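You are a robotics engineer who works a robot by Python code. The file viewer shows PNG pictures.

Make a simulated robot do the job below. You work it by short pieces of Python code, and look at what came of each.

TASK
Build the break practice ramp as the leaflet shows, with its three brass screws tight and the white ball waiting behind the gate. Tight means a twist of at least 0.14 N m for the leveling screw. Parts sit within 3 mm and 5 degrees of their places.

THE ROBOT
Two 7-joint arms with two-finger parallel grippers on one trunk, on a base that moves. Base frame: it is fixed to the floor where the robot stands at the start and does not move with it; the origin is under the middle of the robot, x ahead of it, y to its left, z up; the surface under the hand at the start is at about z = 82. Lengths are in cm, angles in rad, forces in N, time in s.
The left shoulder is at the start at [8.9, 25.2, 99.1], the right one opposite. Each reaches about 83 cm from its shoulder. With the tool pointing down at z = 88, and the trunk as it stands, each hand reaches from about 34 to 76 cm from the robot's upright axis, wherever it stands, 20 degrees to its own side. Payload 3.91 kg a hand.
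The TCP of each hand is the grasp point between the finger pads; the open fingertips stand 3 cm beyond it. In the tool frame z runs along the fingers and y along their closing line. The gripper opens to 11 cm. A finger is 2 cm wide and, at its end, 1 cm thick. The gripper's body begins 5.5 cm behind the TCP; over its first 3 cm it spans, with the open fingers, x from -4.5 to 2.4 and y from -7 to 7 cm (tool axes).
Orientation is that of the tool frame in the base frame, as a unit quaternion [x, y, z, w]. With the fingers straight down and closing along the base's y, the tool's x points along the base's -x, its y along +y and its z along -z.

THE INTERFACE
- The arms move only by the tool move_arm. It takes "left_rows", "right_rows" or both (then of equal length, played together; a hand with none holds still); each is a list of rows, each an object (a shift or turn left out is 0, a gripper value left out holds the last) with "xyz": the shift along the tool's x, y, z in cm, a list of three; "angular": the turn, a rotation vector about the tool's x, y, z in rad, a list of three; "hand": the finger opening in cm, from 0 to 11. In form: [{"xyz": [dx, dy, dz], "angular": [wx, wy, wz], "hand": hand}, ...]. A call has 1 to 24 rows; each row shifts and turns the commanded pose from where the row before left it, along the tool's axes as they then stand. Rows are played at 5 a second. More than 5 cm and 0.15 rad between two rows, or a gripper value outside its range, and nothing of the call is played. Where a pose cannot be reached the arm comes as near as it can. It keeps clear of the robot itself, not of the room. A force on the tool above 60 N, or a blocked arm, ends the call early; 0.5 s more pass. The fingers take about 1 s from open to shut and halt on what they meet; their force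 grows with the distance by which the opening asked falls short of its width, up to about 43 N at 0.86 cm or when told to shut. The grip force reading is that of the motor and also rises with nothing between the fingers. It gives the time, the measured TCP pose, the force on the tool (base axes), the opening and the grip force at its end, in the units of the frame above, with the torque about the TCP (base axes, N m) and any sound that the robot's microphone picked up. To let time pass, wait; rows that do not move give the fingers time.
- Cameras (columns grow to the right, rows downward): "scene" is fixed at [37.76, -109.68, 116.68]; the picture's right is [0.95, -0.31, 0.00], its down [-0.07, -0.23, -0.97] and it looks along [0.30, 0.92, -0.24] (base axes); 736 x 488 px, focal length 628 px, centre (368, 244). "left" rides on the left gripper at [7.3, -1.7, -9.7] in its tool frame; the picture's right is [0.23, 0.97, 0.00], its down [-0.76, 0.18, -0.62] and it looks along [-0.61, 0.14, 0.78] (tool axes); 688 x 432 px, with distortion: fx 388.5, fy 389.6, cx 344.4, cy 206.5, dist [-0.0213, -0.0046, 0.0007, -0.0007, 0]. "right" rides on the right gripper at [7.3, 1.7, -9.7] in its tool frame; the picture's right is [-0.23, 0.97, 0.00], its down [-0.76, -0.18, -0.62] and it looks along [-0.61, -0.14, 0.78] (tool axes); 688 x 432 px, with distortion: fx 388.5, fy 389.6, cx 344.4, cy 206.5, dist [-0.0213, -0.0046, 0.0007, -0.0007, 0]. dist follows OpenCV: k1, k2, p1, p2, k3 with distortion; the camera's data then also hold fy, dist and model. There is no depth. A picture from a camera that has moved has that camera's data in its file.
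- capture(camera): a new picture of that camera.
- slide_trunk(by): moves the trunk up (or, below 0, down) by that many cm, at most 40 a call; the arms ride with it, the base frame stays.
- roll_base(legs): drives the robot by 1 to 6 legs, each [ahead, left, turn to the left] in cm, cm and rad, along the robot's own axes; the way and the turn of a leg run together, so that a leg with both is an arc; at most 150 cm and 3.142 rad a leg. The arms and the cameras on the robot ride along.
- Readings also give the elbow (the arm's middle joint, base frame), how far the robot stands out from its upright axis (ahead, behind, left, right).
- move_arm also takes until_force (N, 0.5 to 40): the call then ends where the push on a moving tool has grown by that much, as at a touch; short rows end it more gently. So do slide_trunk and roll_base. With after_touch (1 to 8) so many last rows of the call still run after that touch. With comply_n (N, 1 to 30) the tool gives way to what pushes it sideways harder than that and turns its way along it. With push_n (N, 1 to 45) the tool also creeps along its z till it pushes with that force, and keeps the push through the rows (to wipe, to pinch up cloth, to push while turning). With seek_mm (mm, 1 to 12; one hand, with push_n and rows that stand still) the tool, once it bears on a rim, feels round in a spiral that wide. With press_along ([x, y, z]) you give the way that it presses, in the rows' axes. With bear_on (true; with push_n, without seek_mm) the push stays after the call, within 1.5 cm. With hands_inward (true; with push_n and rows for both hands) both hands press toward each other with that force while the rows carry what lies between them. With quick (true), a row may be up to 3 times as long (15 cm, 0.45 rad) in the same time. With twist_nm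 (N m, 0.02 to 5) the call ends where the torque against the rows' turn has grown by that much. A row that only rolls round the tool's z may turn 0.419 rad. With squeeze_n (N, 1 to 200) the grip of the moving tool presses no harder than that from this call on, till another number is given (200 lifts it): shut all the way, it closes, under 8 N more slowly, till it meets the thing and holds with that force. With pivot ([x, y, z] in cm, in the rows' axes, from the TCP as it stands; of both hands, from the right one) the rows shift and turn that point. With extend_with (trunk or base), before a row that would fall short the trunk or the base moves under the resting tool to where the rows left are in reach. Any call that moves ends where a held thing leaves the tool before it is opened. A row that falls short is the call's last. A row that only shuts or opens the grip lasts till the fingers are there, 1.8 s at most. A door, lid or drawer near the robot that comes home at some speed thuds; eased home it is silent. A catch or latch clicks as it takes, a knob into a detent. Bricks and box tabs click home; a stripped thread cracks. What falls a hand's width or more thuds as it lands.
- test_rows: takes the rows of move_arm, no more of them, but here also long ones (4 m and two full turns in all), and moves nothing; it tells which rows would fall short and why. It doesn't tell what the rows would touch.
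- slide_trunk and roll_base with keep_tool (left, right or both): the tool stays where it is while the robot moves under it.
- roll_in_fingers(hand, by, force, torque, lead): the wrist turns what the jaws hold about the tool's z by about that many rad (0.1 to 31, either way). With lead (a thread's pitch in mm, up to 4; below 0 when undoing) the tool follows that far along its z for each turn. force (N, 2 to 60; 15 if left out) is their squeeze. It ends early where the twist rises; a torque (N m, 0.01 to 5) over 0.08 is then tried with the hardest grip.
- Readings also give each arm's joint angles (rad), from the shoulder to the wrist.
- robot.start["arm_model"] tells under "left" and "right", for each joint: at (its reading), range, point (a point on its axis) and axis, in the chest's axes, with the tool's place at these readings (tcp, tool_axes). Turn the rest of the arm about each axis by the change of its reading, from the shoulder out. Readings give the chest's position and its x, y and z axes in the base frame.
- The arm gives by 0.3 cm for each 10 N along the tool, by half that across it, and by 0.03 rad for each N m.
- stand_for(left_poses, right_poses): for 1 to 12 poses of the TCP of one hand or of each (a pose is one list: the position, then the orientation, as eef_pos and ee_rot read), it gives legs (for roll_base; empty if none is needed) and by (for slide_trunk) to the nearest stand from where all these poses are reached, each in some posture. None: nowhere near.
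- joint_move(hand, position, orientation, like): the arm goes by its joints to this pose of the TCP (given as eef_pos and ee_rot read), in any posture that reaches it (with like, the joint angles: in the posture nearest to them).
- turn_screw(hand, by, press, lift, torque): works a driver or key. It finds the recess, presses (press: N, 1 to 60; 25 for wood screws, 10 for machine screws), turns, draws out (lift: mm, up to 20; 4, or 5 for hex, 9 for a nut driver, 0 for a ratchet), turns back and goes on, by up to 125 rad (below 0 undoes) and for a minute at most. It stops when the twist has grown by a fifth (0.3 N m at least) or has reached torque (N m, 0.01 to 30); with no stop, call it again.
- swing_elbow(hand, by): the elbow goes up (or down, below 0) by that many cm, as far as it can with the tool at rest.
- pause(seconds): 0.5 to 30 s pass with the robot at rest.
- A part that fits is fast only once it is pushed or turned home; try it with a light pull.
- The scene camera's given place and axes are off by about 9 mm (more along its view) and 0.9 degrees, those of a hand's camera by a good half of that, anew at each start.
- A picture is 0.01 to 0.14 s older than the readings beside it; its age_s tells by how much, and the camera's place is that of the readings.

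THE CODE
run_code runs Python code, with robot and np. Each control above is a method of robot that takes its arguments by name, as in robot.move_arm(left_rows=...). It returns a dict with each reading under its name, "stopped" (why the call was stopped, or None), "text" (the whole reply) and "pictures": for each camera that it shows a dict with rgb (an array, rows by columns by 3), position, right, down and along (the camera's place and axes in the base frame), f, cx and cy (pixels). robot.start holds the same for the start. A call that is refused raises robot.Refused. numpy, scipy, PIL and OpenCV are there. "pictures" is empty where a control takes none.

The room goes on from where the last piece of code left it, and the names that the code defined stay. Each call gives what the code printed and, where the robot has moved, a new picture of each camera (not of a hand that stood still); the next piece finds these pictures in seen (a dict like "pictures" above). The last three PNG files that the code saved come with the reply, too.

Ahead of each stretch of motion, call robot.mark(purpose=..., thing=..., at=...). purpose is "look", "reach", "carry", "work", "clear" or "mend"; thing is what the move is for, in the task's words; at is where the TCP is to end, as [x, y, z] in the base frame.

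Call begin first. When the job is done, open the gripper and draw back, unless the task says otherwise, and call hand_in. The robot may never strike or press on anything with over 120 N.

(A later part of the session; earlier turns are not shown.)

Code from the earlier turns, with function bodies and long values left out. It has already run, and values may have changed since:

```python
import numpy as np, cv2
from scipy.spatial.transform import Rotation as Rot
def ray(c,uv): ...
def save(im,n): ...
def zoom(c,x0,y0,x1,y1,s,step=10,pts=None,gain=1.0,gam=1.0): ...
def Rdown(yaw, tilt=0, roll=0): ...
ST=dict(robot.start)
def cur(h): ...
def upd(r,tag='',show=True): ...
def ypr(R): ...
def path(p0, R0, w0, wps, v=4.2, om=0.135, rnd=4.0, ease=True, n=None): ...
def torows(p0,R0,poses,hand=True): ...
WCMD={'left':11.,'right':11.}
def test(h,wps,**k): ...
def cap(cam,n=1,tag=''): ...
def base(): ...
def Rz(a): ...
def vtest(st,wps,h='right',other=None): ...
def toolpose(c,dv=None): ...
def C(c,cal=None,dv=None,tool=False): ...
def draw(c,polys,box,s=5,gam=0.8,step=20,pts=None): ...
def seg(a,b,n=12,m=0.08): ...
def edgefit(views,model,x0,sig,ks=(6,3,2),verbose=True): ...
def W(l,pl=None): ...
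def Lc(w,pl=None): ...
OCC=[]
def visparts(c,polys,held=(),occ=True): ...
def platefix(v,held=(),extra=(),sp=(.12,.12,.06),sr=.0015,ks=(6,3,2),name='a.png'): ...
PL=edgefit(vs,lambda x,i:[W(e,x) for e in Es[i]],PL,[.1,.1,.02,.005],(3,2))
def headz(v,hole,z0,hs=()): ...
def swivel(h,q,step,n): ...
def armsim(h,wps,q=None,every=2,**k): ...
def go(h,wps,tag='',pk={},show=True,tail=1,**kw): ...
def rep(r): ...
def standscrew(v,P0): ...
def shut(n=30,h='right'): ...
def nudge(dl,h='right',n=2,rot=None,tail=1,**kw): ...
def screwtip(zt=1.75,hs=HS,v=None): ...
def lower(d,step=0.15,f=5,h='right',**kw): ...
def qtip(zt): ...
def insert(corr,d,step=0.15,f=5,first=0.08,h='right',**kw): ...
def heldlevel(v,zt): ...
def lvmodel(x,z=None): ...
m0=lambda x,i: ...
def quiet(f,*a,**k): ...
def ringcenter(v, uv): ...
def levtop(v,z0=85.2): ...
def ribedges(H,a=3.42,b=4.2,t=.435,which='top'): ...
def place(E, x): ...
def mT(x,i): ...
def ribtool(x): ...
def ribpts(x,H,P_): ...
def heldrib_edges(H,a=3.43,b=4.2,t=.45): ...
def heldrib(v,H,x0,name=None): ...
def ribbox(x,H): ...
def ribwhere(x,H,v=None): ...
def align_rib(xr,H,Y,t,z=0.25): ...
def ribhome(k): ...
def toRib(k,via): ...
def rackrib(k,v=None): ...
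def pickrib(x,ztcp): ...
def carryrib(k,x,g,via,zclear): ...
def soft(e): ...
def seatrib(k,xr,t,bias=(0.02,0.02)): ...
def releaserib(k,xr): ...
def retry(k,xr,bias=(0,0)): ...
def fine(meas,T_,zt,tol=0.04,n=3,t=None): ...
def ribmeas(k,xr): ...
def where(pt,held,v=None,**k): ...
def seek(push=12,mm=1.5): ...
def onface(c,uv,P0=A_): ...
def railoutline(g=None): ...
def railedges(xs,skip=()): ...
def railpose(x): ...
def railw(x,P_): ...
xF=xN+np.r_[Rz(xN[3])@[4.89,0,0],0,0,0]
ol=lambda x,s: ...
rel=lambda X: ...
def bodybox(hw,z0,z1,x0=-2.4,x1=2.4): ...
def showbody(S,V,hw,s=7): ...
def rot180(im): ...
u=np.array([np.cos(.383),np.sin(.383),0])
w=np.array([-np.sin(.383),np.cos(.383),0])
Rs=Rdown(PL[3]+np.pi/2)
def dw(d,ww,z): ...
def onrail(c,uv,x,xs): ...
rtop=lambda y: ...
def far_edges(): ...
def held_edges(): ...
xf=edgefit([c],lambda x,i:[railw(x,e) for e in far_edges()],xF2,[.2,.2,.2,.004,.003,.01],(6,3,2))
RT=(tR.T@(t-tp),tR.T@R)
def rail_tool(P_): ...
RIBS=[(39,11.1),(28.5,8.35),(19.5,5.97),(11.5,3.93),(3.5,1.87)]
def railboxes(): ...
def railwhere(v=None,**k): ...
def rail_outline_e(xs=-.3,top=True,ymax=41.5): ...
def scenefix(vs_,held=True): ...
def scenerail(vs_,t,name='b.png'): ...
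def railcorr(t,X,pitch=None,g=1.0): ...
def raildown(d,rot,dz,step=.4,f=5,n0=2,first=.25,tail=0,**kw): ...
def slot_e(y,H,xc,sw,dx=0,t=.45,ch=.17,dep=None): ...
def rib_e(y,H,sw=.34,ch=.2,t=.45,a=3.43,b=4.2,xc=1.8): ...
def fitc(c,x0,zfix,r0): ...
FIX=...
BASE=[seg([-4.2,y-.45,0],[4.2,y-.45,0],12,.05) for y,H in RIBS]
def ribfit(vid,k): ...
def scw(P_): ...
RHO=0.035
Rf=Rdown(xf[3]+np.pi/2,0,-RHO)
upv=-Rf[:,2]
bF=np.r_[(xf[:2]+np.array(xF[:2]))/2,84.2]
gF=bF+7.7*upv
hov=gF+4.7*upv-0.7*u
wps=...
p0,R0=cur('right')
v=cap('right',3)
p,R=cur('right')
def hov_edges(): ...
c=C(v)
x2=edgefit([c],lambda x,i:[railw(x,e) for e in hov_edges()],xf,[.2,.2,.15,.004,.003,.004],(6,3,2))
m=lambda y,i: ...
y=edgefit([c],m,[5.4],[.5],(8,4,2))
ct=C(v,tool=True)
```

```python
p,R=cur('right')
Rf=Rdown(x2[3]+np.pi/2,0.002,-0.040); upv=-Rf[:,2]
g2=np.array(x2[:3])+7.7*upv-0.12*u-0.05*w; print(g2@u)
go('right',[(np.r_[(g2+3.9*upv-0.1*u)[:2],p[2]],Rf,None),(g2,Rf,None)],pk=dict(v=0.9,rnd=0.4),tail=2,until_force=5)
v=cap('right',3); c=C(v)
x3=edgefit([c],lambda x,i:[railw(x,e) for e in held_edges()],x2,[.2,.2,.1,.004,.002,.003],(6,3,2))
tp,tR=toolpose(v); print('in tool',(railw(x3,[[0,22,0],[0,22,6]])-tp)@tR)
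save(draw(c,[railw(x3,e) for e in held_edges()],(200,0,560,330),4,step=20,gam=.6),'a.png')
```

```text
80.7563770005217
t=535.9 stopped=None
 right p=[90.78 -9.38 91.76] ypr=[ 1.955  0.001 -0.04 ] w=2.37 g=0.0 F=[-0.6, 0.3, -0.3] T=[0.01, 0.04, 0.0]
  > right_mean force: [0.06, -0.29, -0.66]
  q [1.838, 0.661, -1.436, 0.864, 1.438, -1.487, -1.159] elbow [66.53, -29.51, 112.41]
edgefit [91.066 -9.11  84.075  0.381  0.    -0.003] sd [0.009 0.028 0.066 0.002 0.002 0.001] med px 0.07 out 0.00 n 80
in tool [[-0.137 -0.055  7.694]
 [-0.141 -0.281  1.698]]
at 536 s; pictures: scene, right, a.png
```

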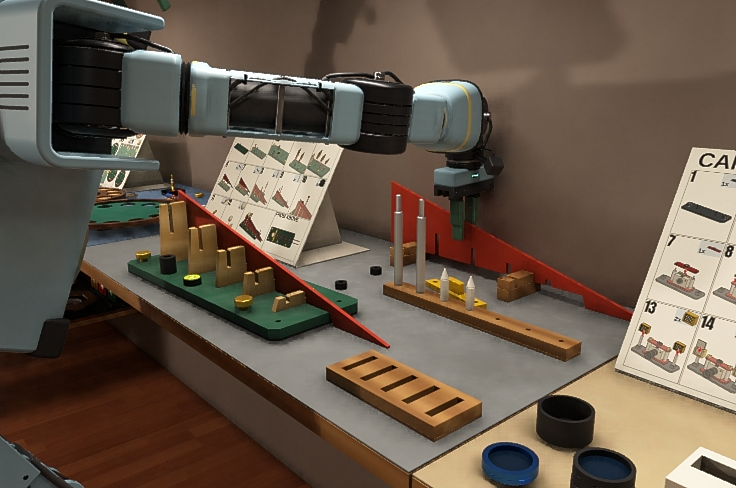

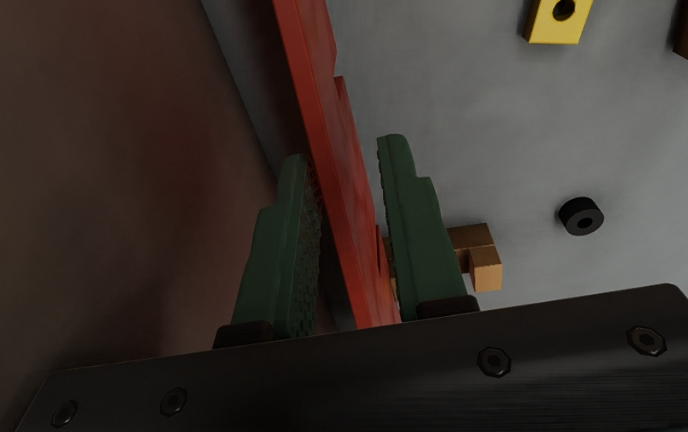

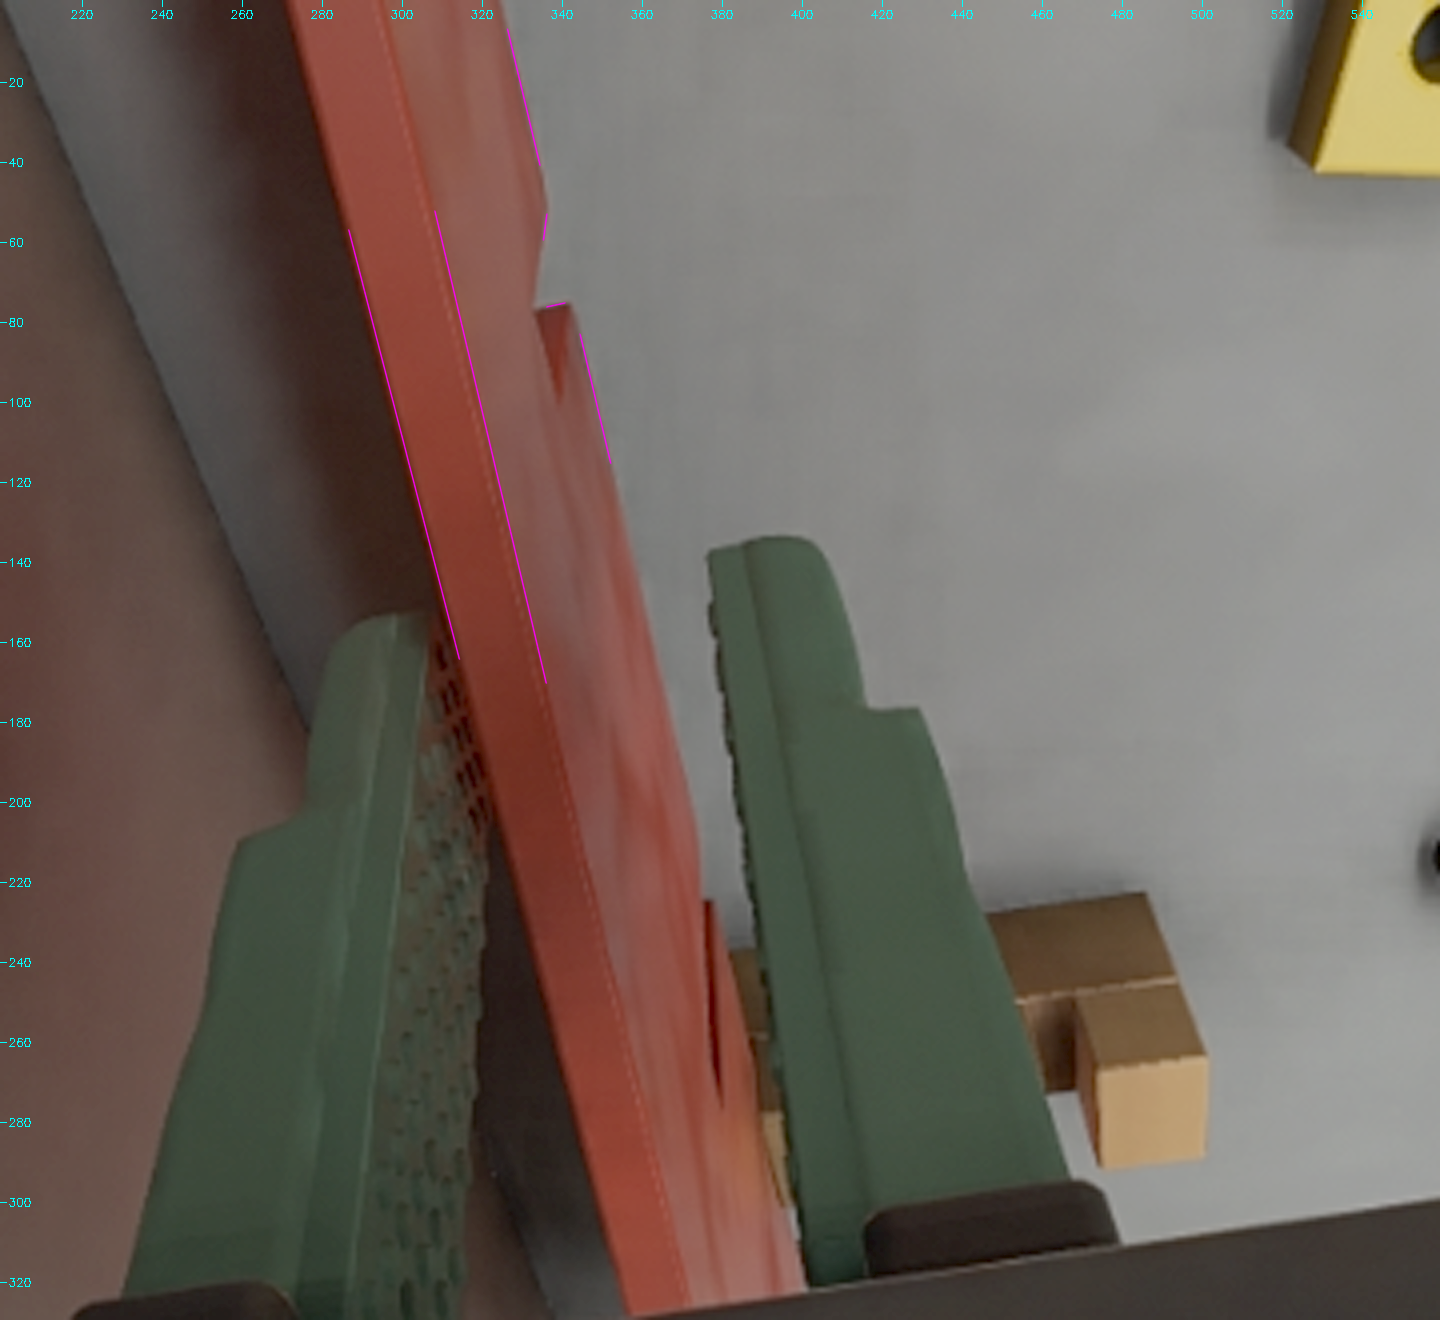

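```python
shut(40)
VG2=cap('right',3)
robot.mark(purpose='carry',thing='second red rail',at=[float(a) for a in W([-1.8,22,7.7])])
p,R=cur('right')
go('right',[(p+3*upv,R,None),(p+6.5*upv-0.5*u,R,None)],pk=dict(v=1.6),tail=0)
vs=cap('scene',3); v=cap('right',3)
save(zoom(vs,370,130,660,350,4,step=20,gam=.7),'a.png')
```

```text
t=536.6 stopped=None
 right p=[90.81 -9.35 91.78] ypr=[ 1.951  0.001 -0.04 ] w=0.59 g=43.0 F=[0.6, 0.3, 0.2] T=[-0.02, -0.04, 0.08]
  > right_mean force: [0.62, 0.23, 0.01]
t=538.2 stopped=None
 right p=[90.11 -9.7  98.29] ypr=[ 1.951  0.001 -0.04 ] w=0.55 g=43.3 F=[0.3, 0.5, -1.7] T=[-0.02, 0.0, 0.03]
  q [1.927, 0.705, -1.396, 0.955, 1.436, -1.614, -1.112] elbow [67.03, -30.81, 115.01]
at 538 s; pictures: scene, right, a.png
```

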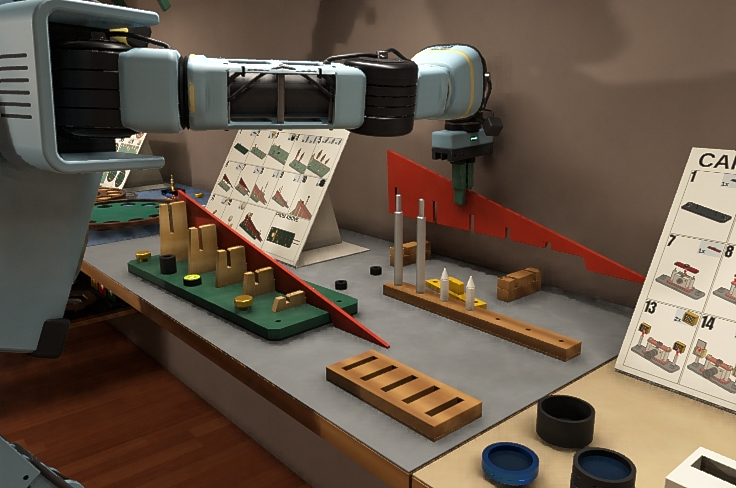

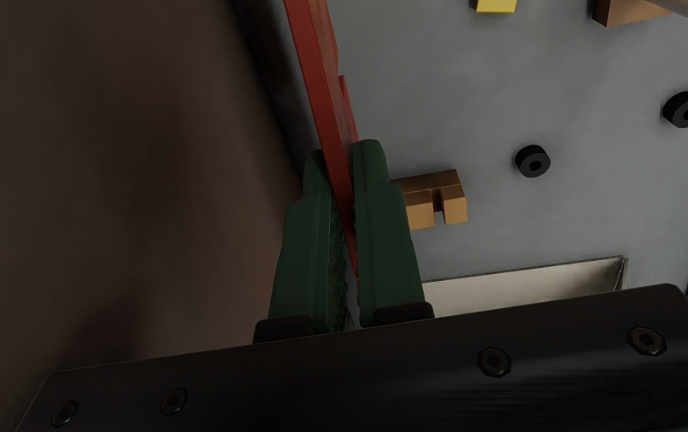

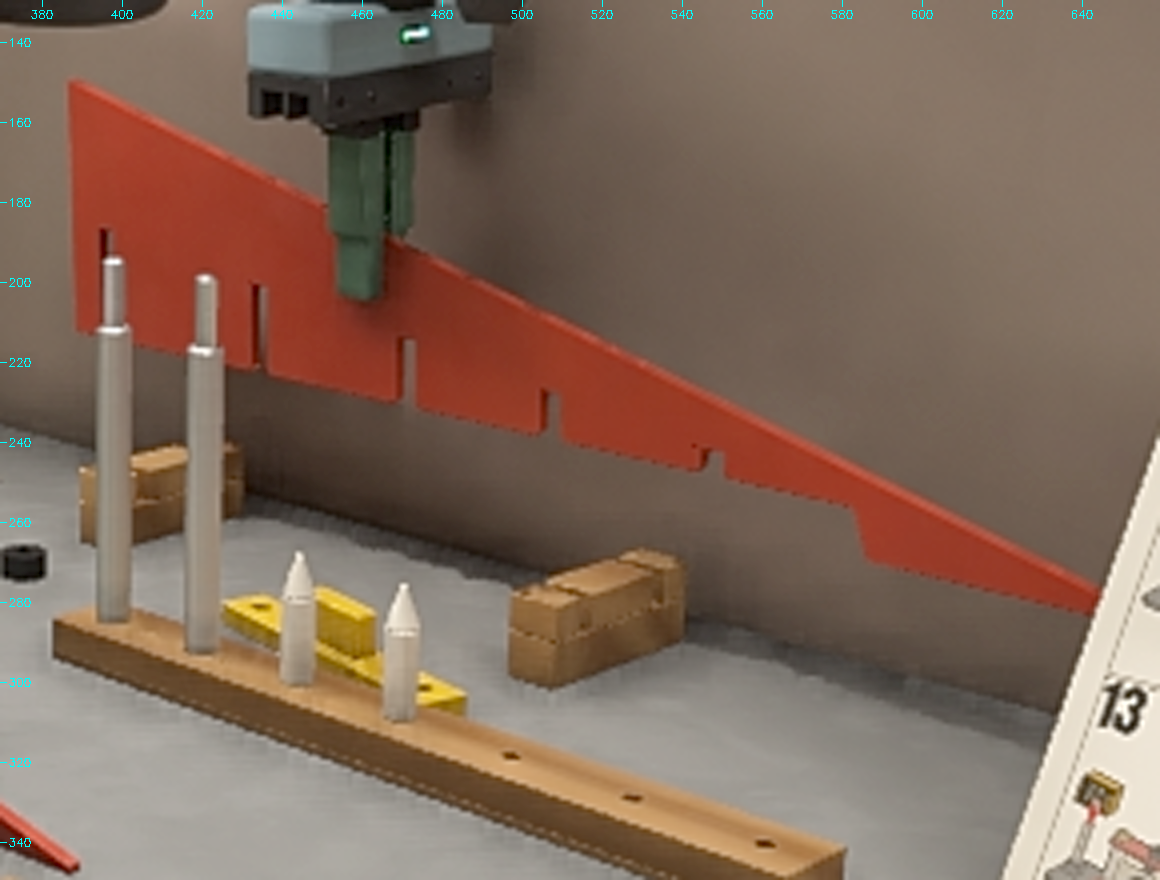

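```python
c=C(v); tp,tR=toolpose(v)
RT1=RT
t0=tp+tR@(RT1[0]+[-0.15,0,0.03]); R0_=tR@RT1[1]; yaw0=np.arctan2(R0_[1,0],R0_[0,0]); rr=Rot.from_matrix(Rz(-yaw0)@R0_).as_rotvec()
x4=edgefit([c],lambda x,i:[railw(x,e) for e in held_edges()],[*t0,yaw0,rr[0],rr[1]],[.15,.15,.04,.004,.002,.004],(6,3,2))
t_,R_=railpose(x4); RT=(tR.T@(t_-tp),tR.T@R_); print(RT1,RT,sep='\n')
Rs2=Rz(PL[3])@RT[1].T; print(ypr(Rs2))
def tcp_for(X,h): return W([X,22,h])-Rs2@RT[0]
p,R=cur('right'); d0,w0=p@u,p@w
Rm=Rdown(1.953,0,-0.01)
wps=[(dw(d0-3.5,w0,110),Rm,None),(dw(62,w0,110.3),Rm,None),(tcp_for(-1.8,16.3),Rs2,None),(tcp_for(-1.8,12.0),Rs2,None)]
pk=dict(v=3.2,rnd=3.0)
test('right',wps,**pk); armsim('right',wps,**pk)
for pp,RR,_ in path(p,R,0,wps,**pk)[-8:]: print(Lc(pp).round(1))
```

```text
edgefit [90.376 -9.461 90.629  0.376 -0.001 -0.045] sd [0.009 0.018 0.037 0.002 0.002 0.001] med px 0.12 out 0.00 n 80
(array([ 0.02 , -0.022,  7.659]), array([[ 0.006, -1.   , -0.002],
       [-1.   , -0.006,  0.005],
       [-0.005,  0.002, -1.   ]]))
(array([-0.117, -0.025,  7.668]), array([[ 0.003, -1.   , -0.002],
       [-1.   , -0.003,  0.004],
       [-0.004,  0.002, -1.   ]]))
[2.013 0.002 0.004]
21 rows: every row is in reach
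[89.8 -9.8 99.5] elbow [ 66.7 -31.1 115.7] [ 1.94  0.72 -1.39  0.98  1.44 -1.64 -1.1 ] 0.0
[ 88.3 -10.4 104.8] elbow [ 66.6 -32.2 117.9] [ 2.02  0.75 -1.38  1.05  1.47 -1.75 -1.06] 0.0
[ 85.9 -11.4 109.6] elbow [ 66.4 -33.8 119.7] [ 2.09  0.79 -1.35  1.15  1.51 -1.86 -1.  ] 0.0
[ 80.5 -13.6 110.1] elbow [ 65.5 -38.8 119.1] [ 2.08  0.94 -1.31  1.48  1.59 -1.89 -0.81] 0.0
[ 74.8 -15.7 110.2] elbow [ 64.2 -42.8 118.7] [ 2.07  1.07 -1.28  1.75  1.67 -1.91 -0.65] 0.0
[ 69.1 -14.5 109.9] elbow [ 64.  -43.2 118.6] [ 2.06  1.08 -1.27  1.95  1.74 -1.89 -0.46] 0.0
[ 63.5 -12.  109.4] elbow [ 64.7 -41.4 118.8] [ 2.07  1.02 -1.27  2.1   1.79 -1.86 -0.26] 0.0
[ 57.9  -9.5 108.9] elbow [ 65.7 -38.1 119.3] [ 2.08  0.92 -1.27  2.21  1.84 -1.83 -0.06] 0.0
[ 52.3  -7.  108.4] elbow [ 66.4 -33.5 120. ] [ 2.09  0.78 -1.28  2.29  1.87 -1.79  0.15] 0.0
[ 47.5  -4.9 107.1] elbow [ 66.5 -28.6 120.2] [ 2.1   0.63 -1.32  2.34  1.86 -1.73  0.33] 0.0
[ 47.2  -4.8 103.7] elbow [ 66.6 -28.4 118.2] [ 2.03  0.63 -1.38  2.37  1.76 -1.69  0.34] 0.0
[ 7.9 10.7 25.2]
[ 5.9 13.  24.9]
[ 3.9 15.4 24.7]
[ 1.8 17.7 24.4]
[-0.2 20.  24.2]
[-1.6 21.7 23.1]
[-1.8 21.9 20.9]
[-1.8 21.9 19.7]
at 538 s; pictures: scene
```

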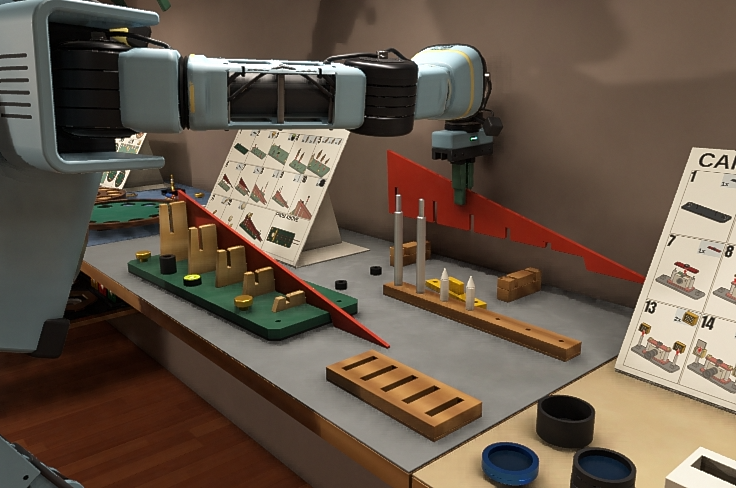

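```python
go('right',wps,pk=pk,tail=2)
def railocc(X): return [([X-.3,y,0],[X+.3,y+2,rtop(y+1)]) for y in np.arange(-2.5,41.4,2)]
OCC+=railocc(1.8)
vs=cap('scene',3); v=cap('right',3)
XE=FIX+BASE+[e for y,H in RIBS for e in rib_e(y,H)]+[seg([1.8+s,12,rtop(12)],[1.8+s,41,rtop(41)],30,.02) for s in(-.3,.3)]
t=railwhere(v)
r=scenerail(vs,t)
```

```text
t=543.0 stopped=None
 right p=[ 47.36  -4.7  104.  ] ypr=[2.017 0.    0.007] w=0.55 g=42.9 F=[0.2, 0.6, -1.0] T=[0.01, 0.0, 0.01]
  > right_mean force: [-0.01, -0.36, -1.72]
  q [2.086, 0.637, -1.401, 2.367, 1.787, -1.672, 0.33] elbow [66.94, -28.6, 119.15]
rail at Y39 [-1.758 39.02  12.174] Y22 [-1.725 22.02  12.213] Y3.5 [-1.69   3.52  12.255] top [-1.72  22.038 19.713] dv [-0.084 -0.013 -0.119  0.    -0.002 -0.002]
edgefit [-0.085 -0.196  0.163  0.002  0.001  0.002] sd [0.012 0.077 0.023 0.001 0.001 0.001] med px 0.30 out 0.07 n 577
edgefit [-1.797 22.055 12.098  0.002 -0.     0.001] sd [0.029 0.044 0.023 0.002 0.001 0.003] med px 0.44 out 0.08 n 169
scene: Y39 [-1.825 39.055 12.094] Y22 [-1.797 22.055 12.098] Y3.5 [-1.767  3.555 12.102] top [-1.786 22.057 19.598]
at 543 s; pictures: scene, right, a.png, b.png
```

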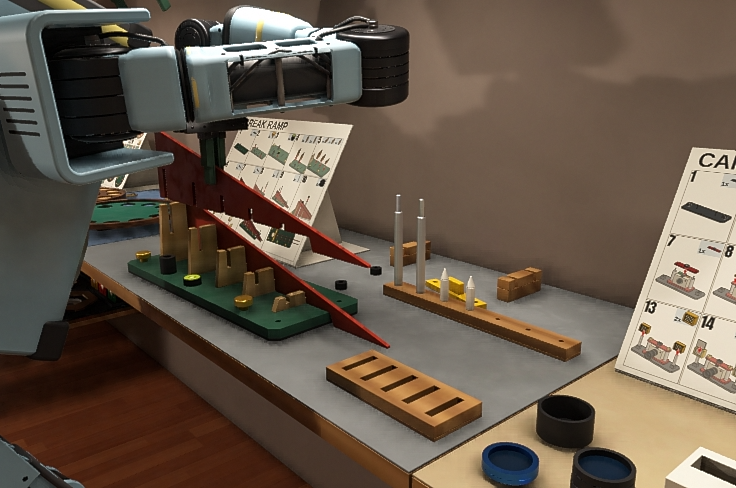

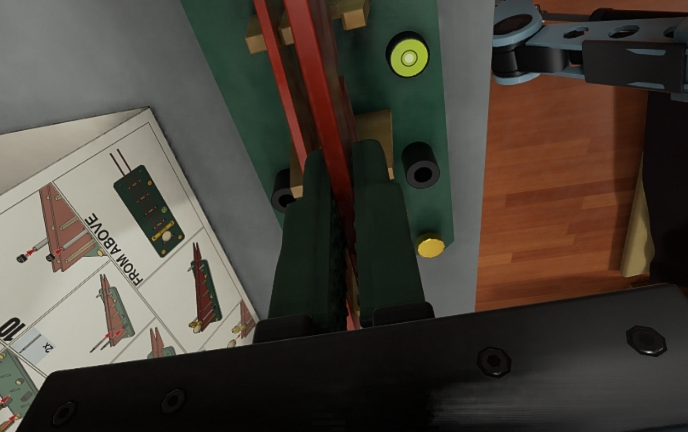

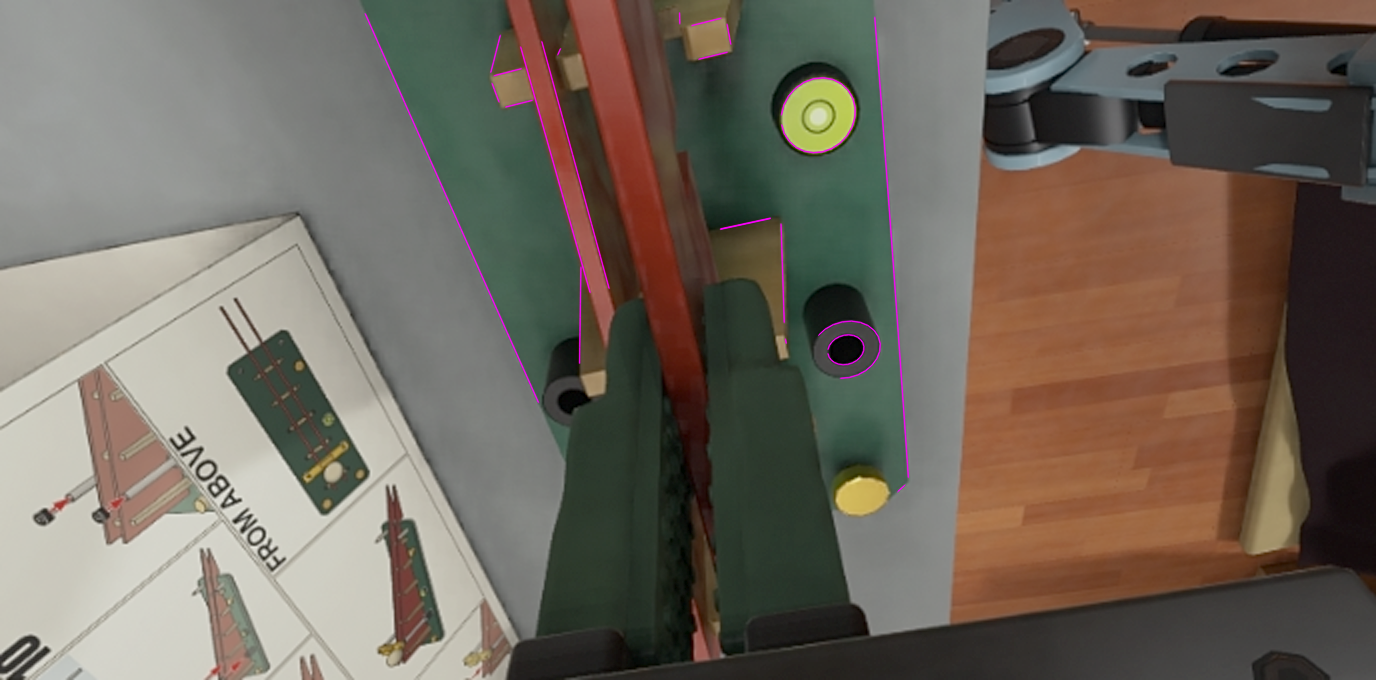

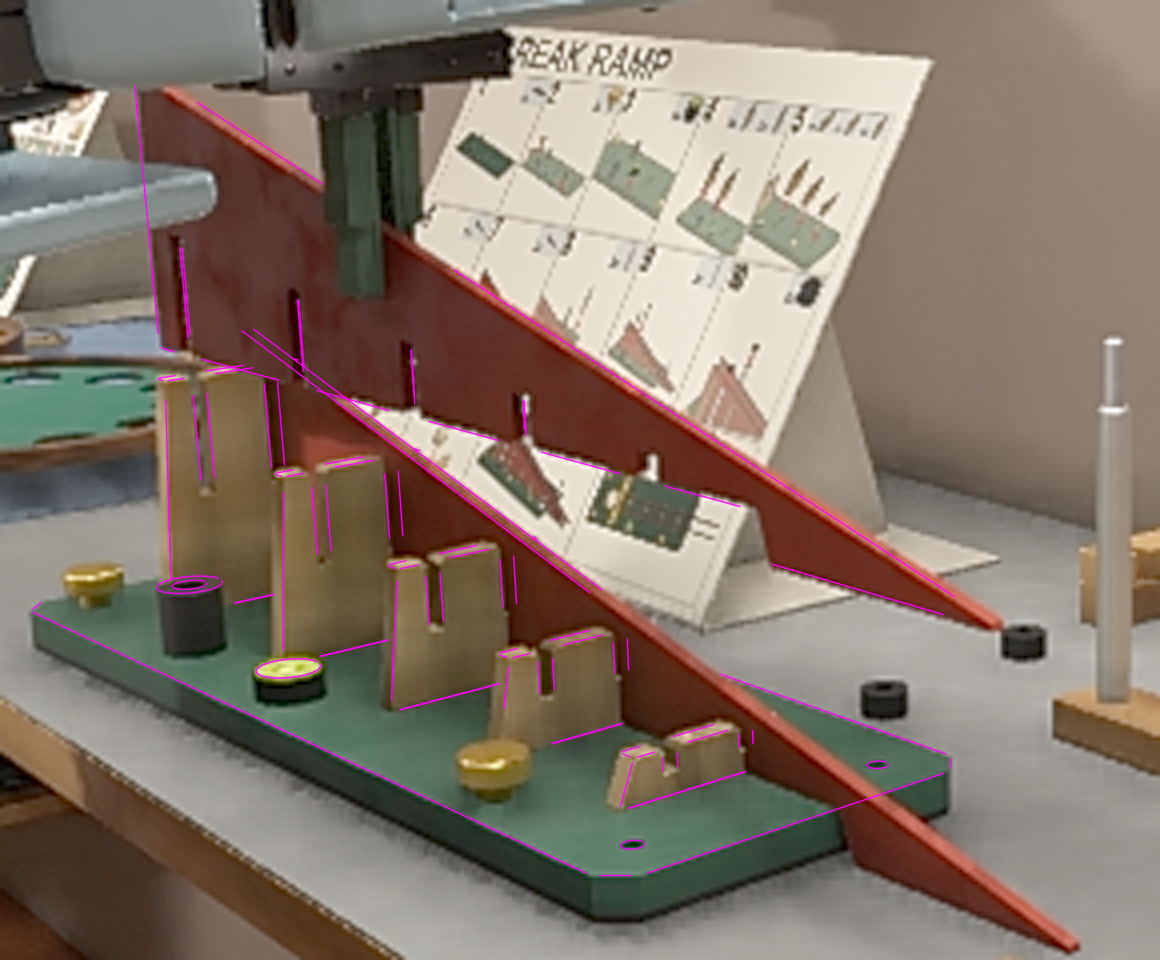

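```python
raildown([-0.05,-0.07,0],[0,0,0],6.1,step=.45,f=4,first=.3,n0=1,tail=1)
v=cap('right',3); vs=cap('scene',3); t=railwhere(v); r=scenerail(vs,t)
```

```text
t=546.3 stopped=None
 right p=[47.11 -4.89 97.68] ypr=[2.017 0.    0.007] w=0.55 g=43.3 F=[-0.5, 0.4, -1.2] T=[-0.03, -0.01, 0.01]
rail at Y39 [-1.929 38.952  5.854] Y22 [-1.907 21.952  5.879] Y3.5 [-1.884  3.452  5.906] top [-1.912 21.963 13.379] dv [ 0.024  0.028 -0.133  0.002 -0.003 -0.003]
edgefit [-0.085 -0.135  0.129  0.002 -0.     0.002] sd [0.013 0.081 0.026 0.001 0.001 0.001] med px 0.32 out 0.11 n 470
edgefit [-1.961 21.974  5.767  0.001  0.005  0.001] sd [0.029 0.044 0.026 0.002 0.001 0.003] med px 0.31 out 0.11 n 160
scene: Y39 [-1.979 38.974  5.853] Y22 [-1.961 21.974  5.767] Y3.5 [-1.942  3.475  5.674] top [-1.952 21.937 13.267]
at 546 s; pictures: scene, right, a.png, b.png
```

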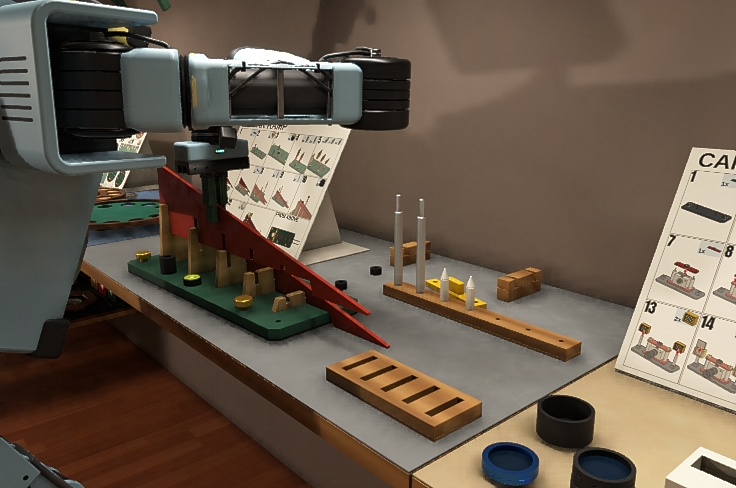

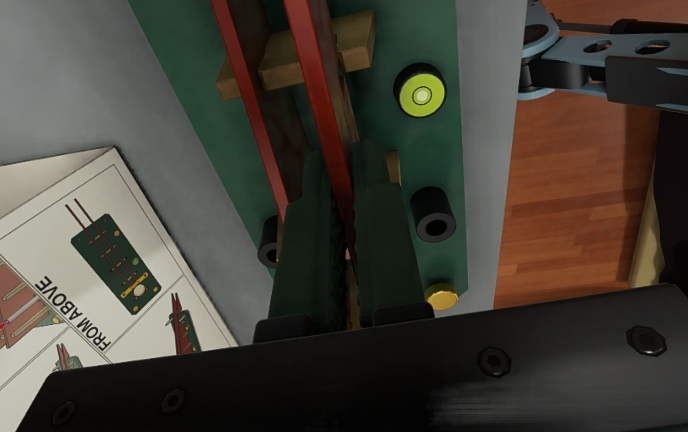

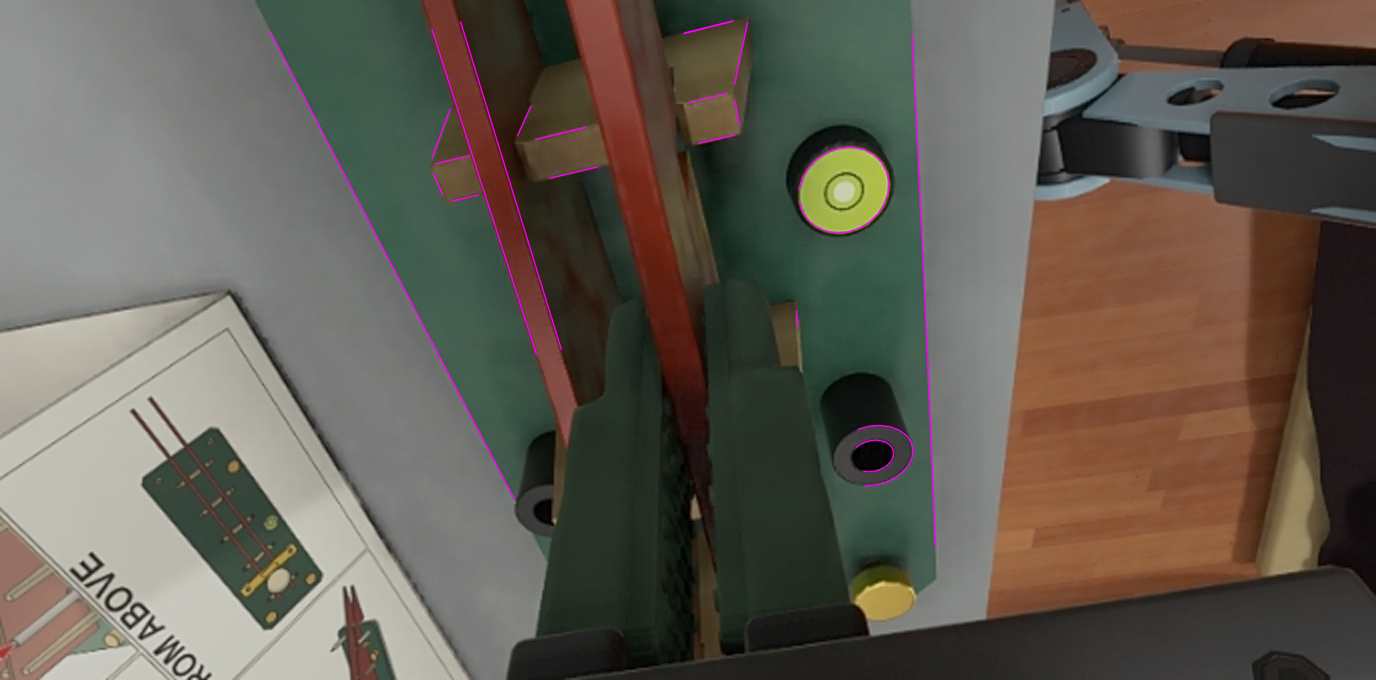

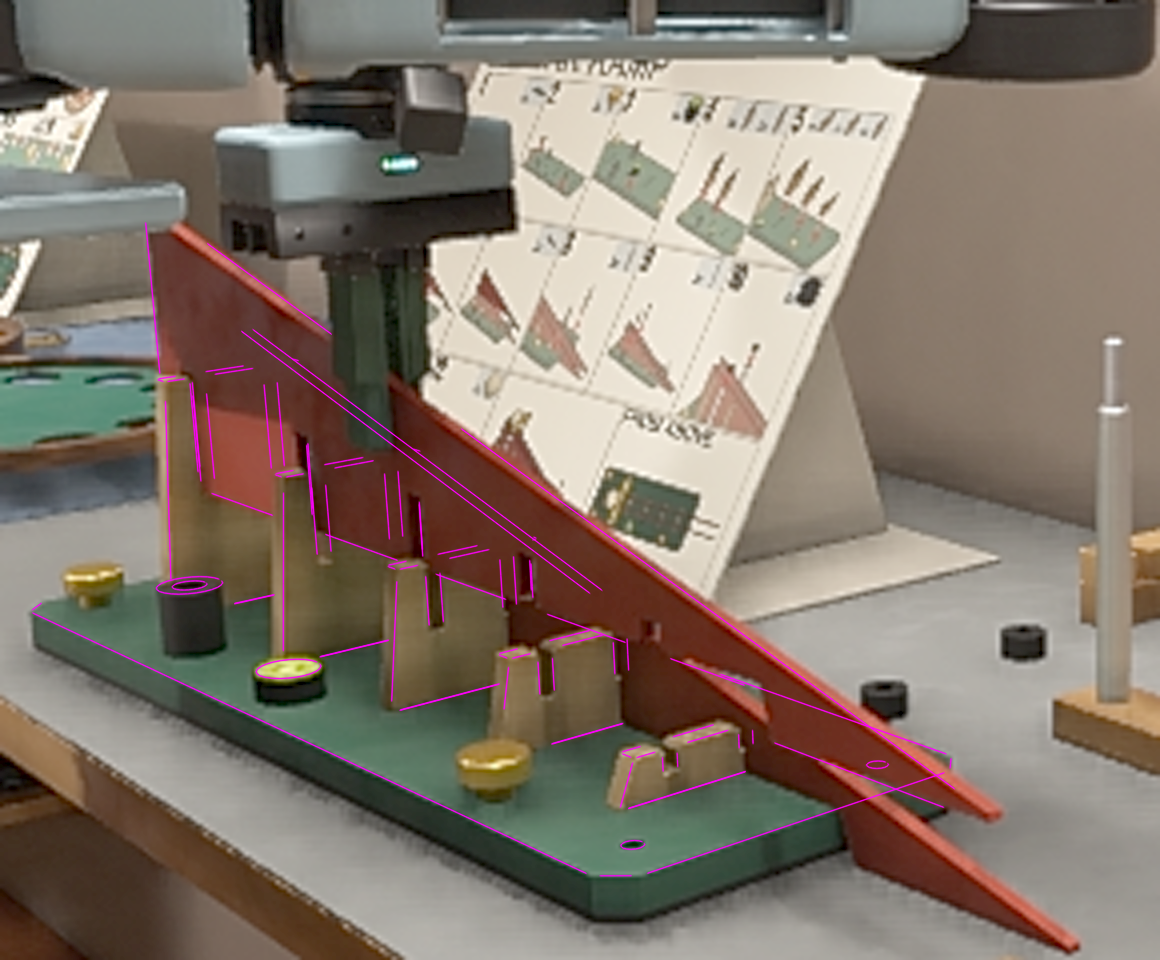

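```python
raildown([0.11,0.0,0],[0,0,0],6.15,step=.27,f=8,first=.03,n0=1)
v=cap('right',3); vs=cap('scene',3); t=railwhere(v); r=scenerail(vs,t)
```

```text
t=551.8 stopped=stopped in row 24 (right hand): the force on the tool changed by as much as was asked; the commanded pose now lies on the row's line, as far along as the tool got
 right p=[47.14 -4.79 91.92] ypr=[2.014 0.    0.007] w=0.55 g=43.2 F=[0.1, -0.8, 0.2] T=[-0.01, -0.02, -0.05]
rail at Y39 [-1.866 39.001  0.14 ] Y22 [-1.853 22.001  0.127] Y3.5 [-1.839  3.501  0.113] top [-1.839 21.995  7.627] dv [ 0.047 -0.012 -0.125  0.002  0.    -0.   ]
edgefit [-0.129 -0.142  0.15   0.003  0.     0.002] sd [0.012 0.078 0.024 0.001 0.001 0.001] med px 0.41 out 0.14 n 532
edgefit [-1.869 21.988  0.066  0.009  0.002  0.006] sd [0.029 0.044 0.029 0.002 0.002 0.003] med px 0.31 out 0.10 n 147
scene: Y39 [-2.015 38.987  0.101] Y22 [-1.869 21.988  0.066] Y3.5 [-1.71   3.489  0.028] top [-1.822 21.973  7.566]
at 552 s; pictures: scene, right, a.png, b.png
```

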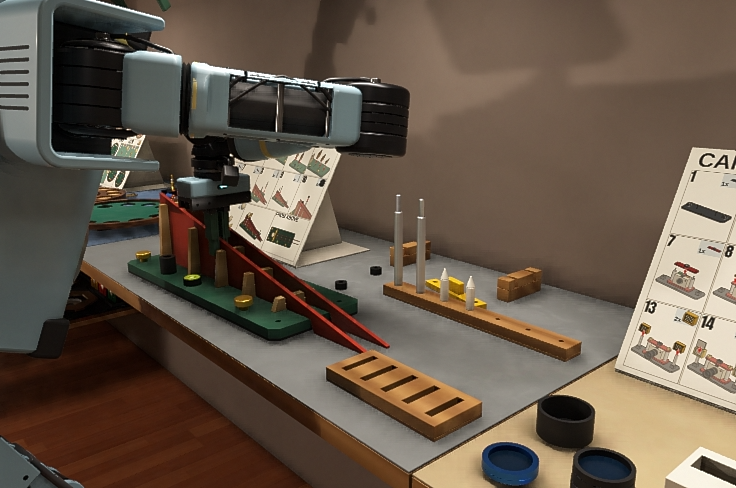

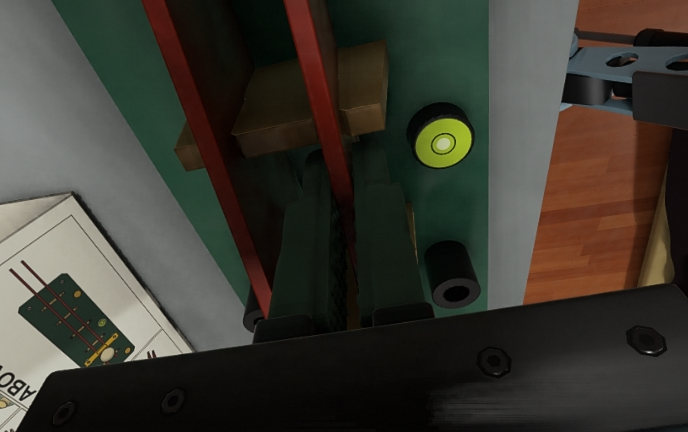

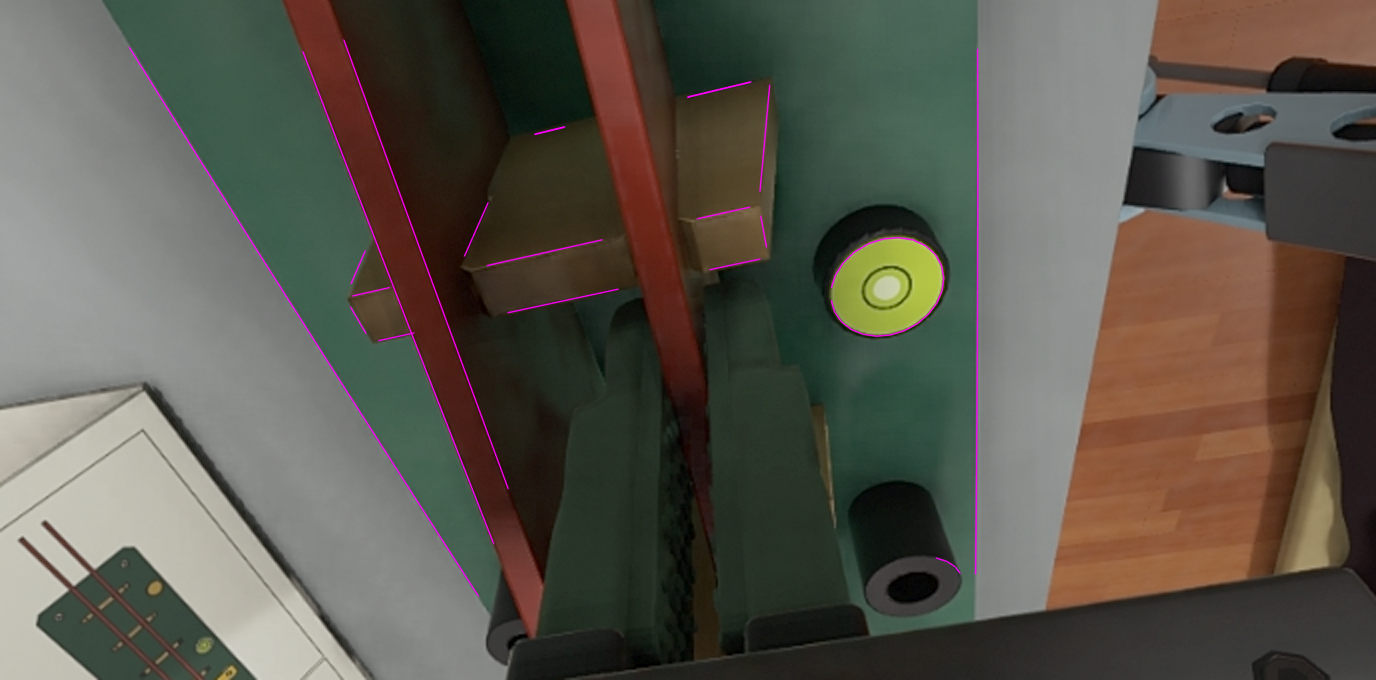

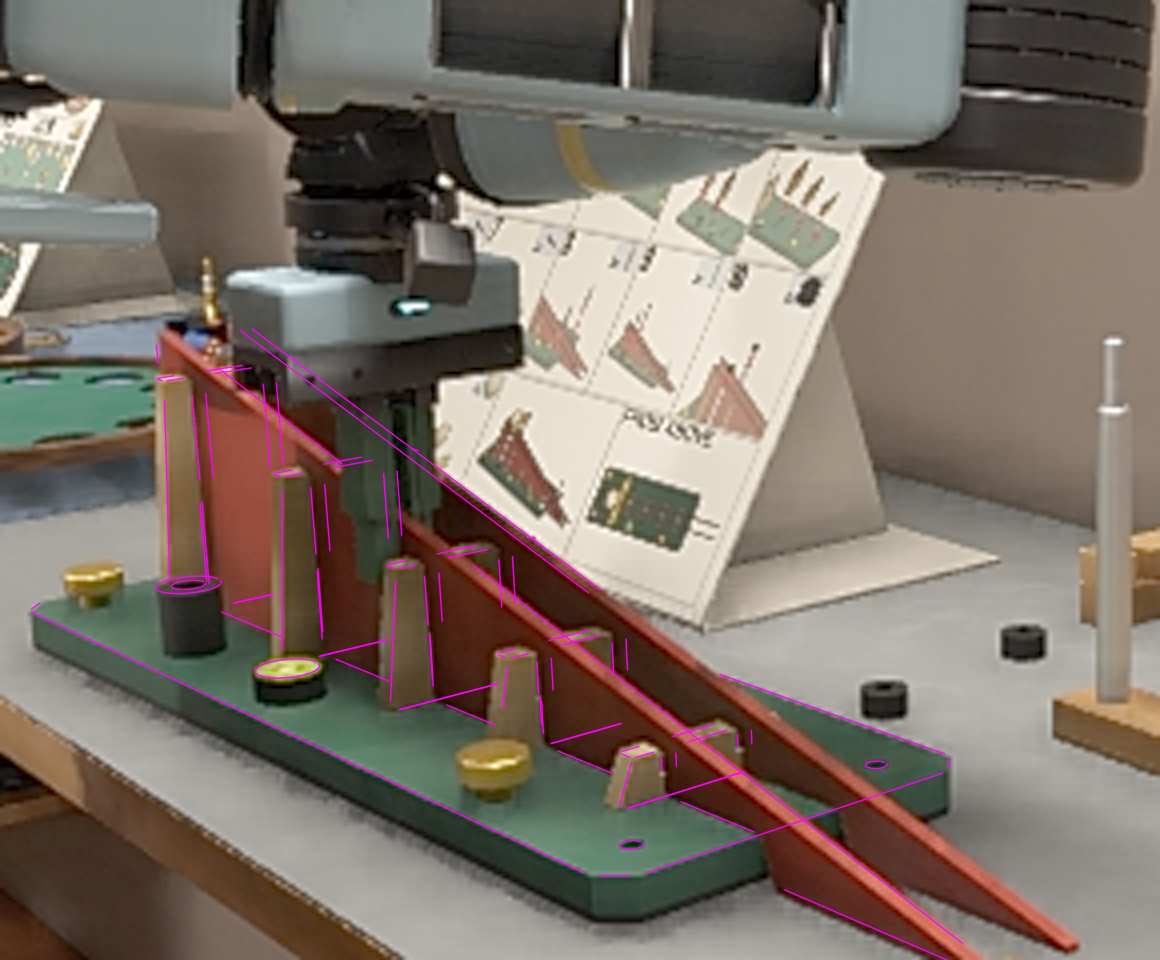

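```python
robot.mark(purpose='work',thing='second red rail',at=[float(a) for a in W([-1.8,22,7.7])])
upd(robot.move_arm(right_rows=[{'xyz':[0,0,0]}]*3,push_n=16))
v=cap('right',3); t=railwhere(v,name=None)
YP=PL[3]+np.pi/2
for nm,P_,R_ in [('pinA',[79.05,-26.1,88.3],Rdown(1.953,.25)),('pinB',[80.97,-30.86,88.3],Rdown(1.953,.25)),('holeF',W([5.8,0,4.4]),Rdown(YP,.25)),('holeN',W([-5.8,0,4.4]),Rdown(YP,.25)),('holeN hover',W([-5.8,0,11]),Rdown(YP,.25)),
                 ('postA',[75.14,-16.38,95],Rdown(1.953)),('sockF',W([5.8,33,11]),Rdown(YP)),('sockN',W([-5.8,33,11]),Rdown(YP)),('sockN hi',W([-5.8,33,29]),Rdown(YP))]:
    print(nm,robot.test_rows(right_rows=torows(*cur('right'),[(np.array(P_,float),R_,0)],False))['text'])
print(ST['trunk travel left (down, up)'],ST['chest position'],ST['chest axes'])
```

```text
t=552.5 stopped=None
 right p=[47.13 -4.79 91.92] ypr=[2.013 0.001 0.006] w=0.55 g=43.2 F=[1.0, -2.8, 17.7] T=[-0.1, -0.01, -0.04]
  > right_mean force: [0.54, -1.36, 10.2]
rail at Y39 [-1.858 38.999  0.151] Y22 [-1.852 21.999  0.132] Y3.5 [-1.844  3.499  0.112] top [-1.847 21.99   7.632] dv [ 0.052 -0.02  -0.12   0.002  0.     0.001]
pinA every row is in reach
pinB every row is in reach
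holeF every row is in reach
holeN right hand would fall short: row 1 (row 1: joint 4 at its end (1 is at the shoulder); short by 16.7 cm and 0.192 rad; the last pose is in reach with the trunk moved by 5.0 cm; with extend_with the robot looks for a place from which the rows are in reach)
holeN hover right hand would fall short: row 1 (row 1: joint 4 at its end (1 is at the shoulder); short by 17.3 cm and 0.192 rad; the last pose is in reach with the trunk moved by -25.0 cm; with extend_with the robot looks for a place from which the rows are in reach)
postA every row is in reach
sockF every row is in reach
sockN every row is in reach
sockN hi every row is in reach
[-42.5, 8.9] [17.66, -10.42, 117.3] [[0.7547, 0.5149, -0.4066], [-0.5636, 0.826, 0.0], [0.3359, 0.2292, 0.9136]]
at 553 s; pictures: scene
```

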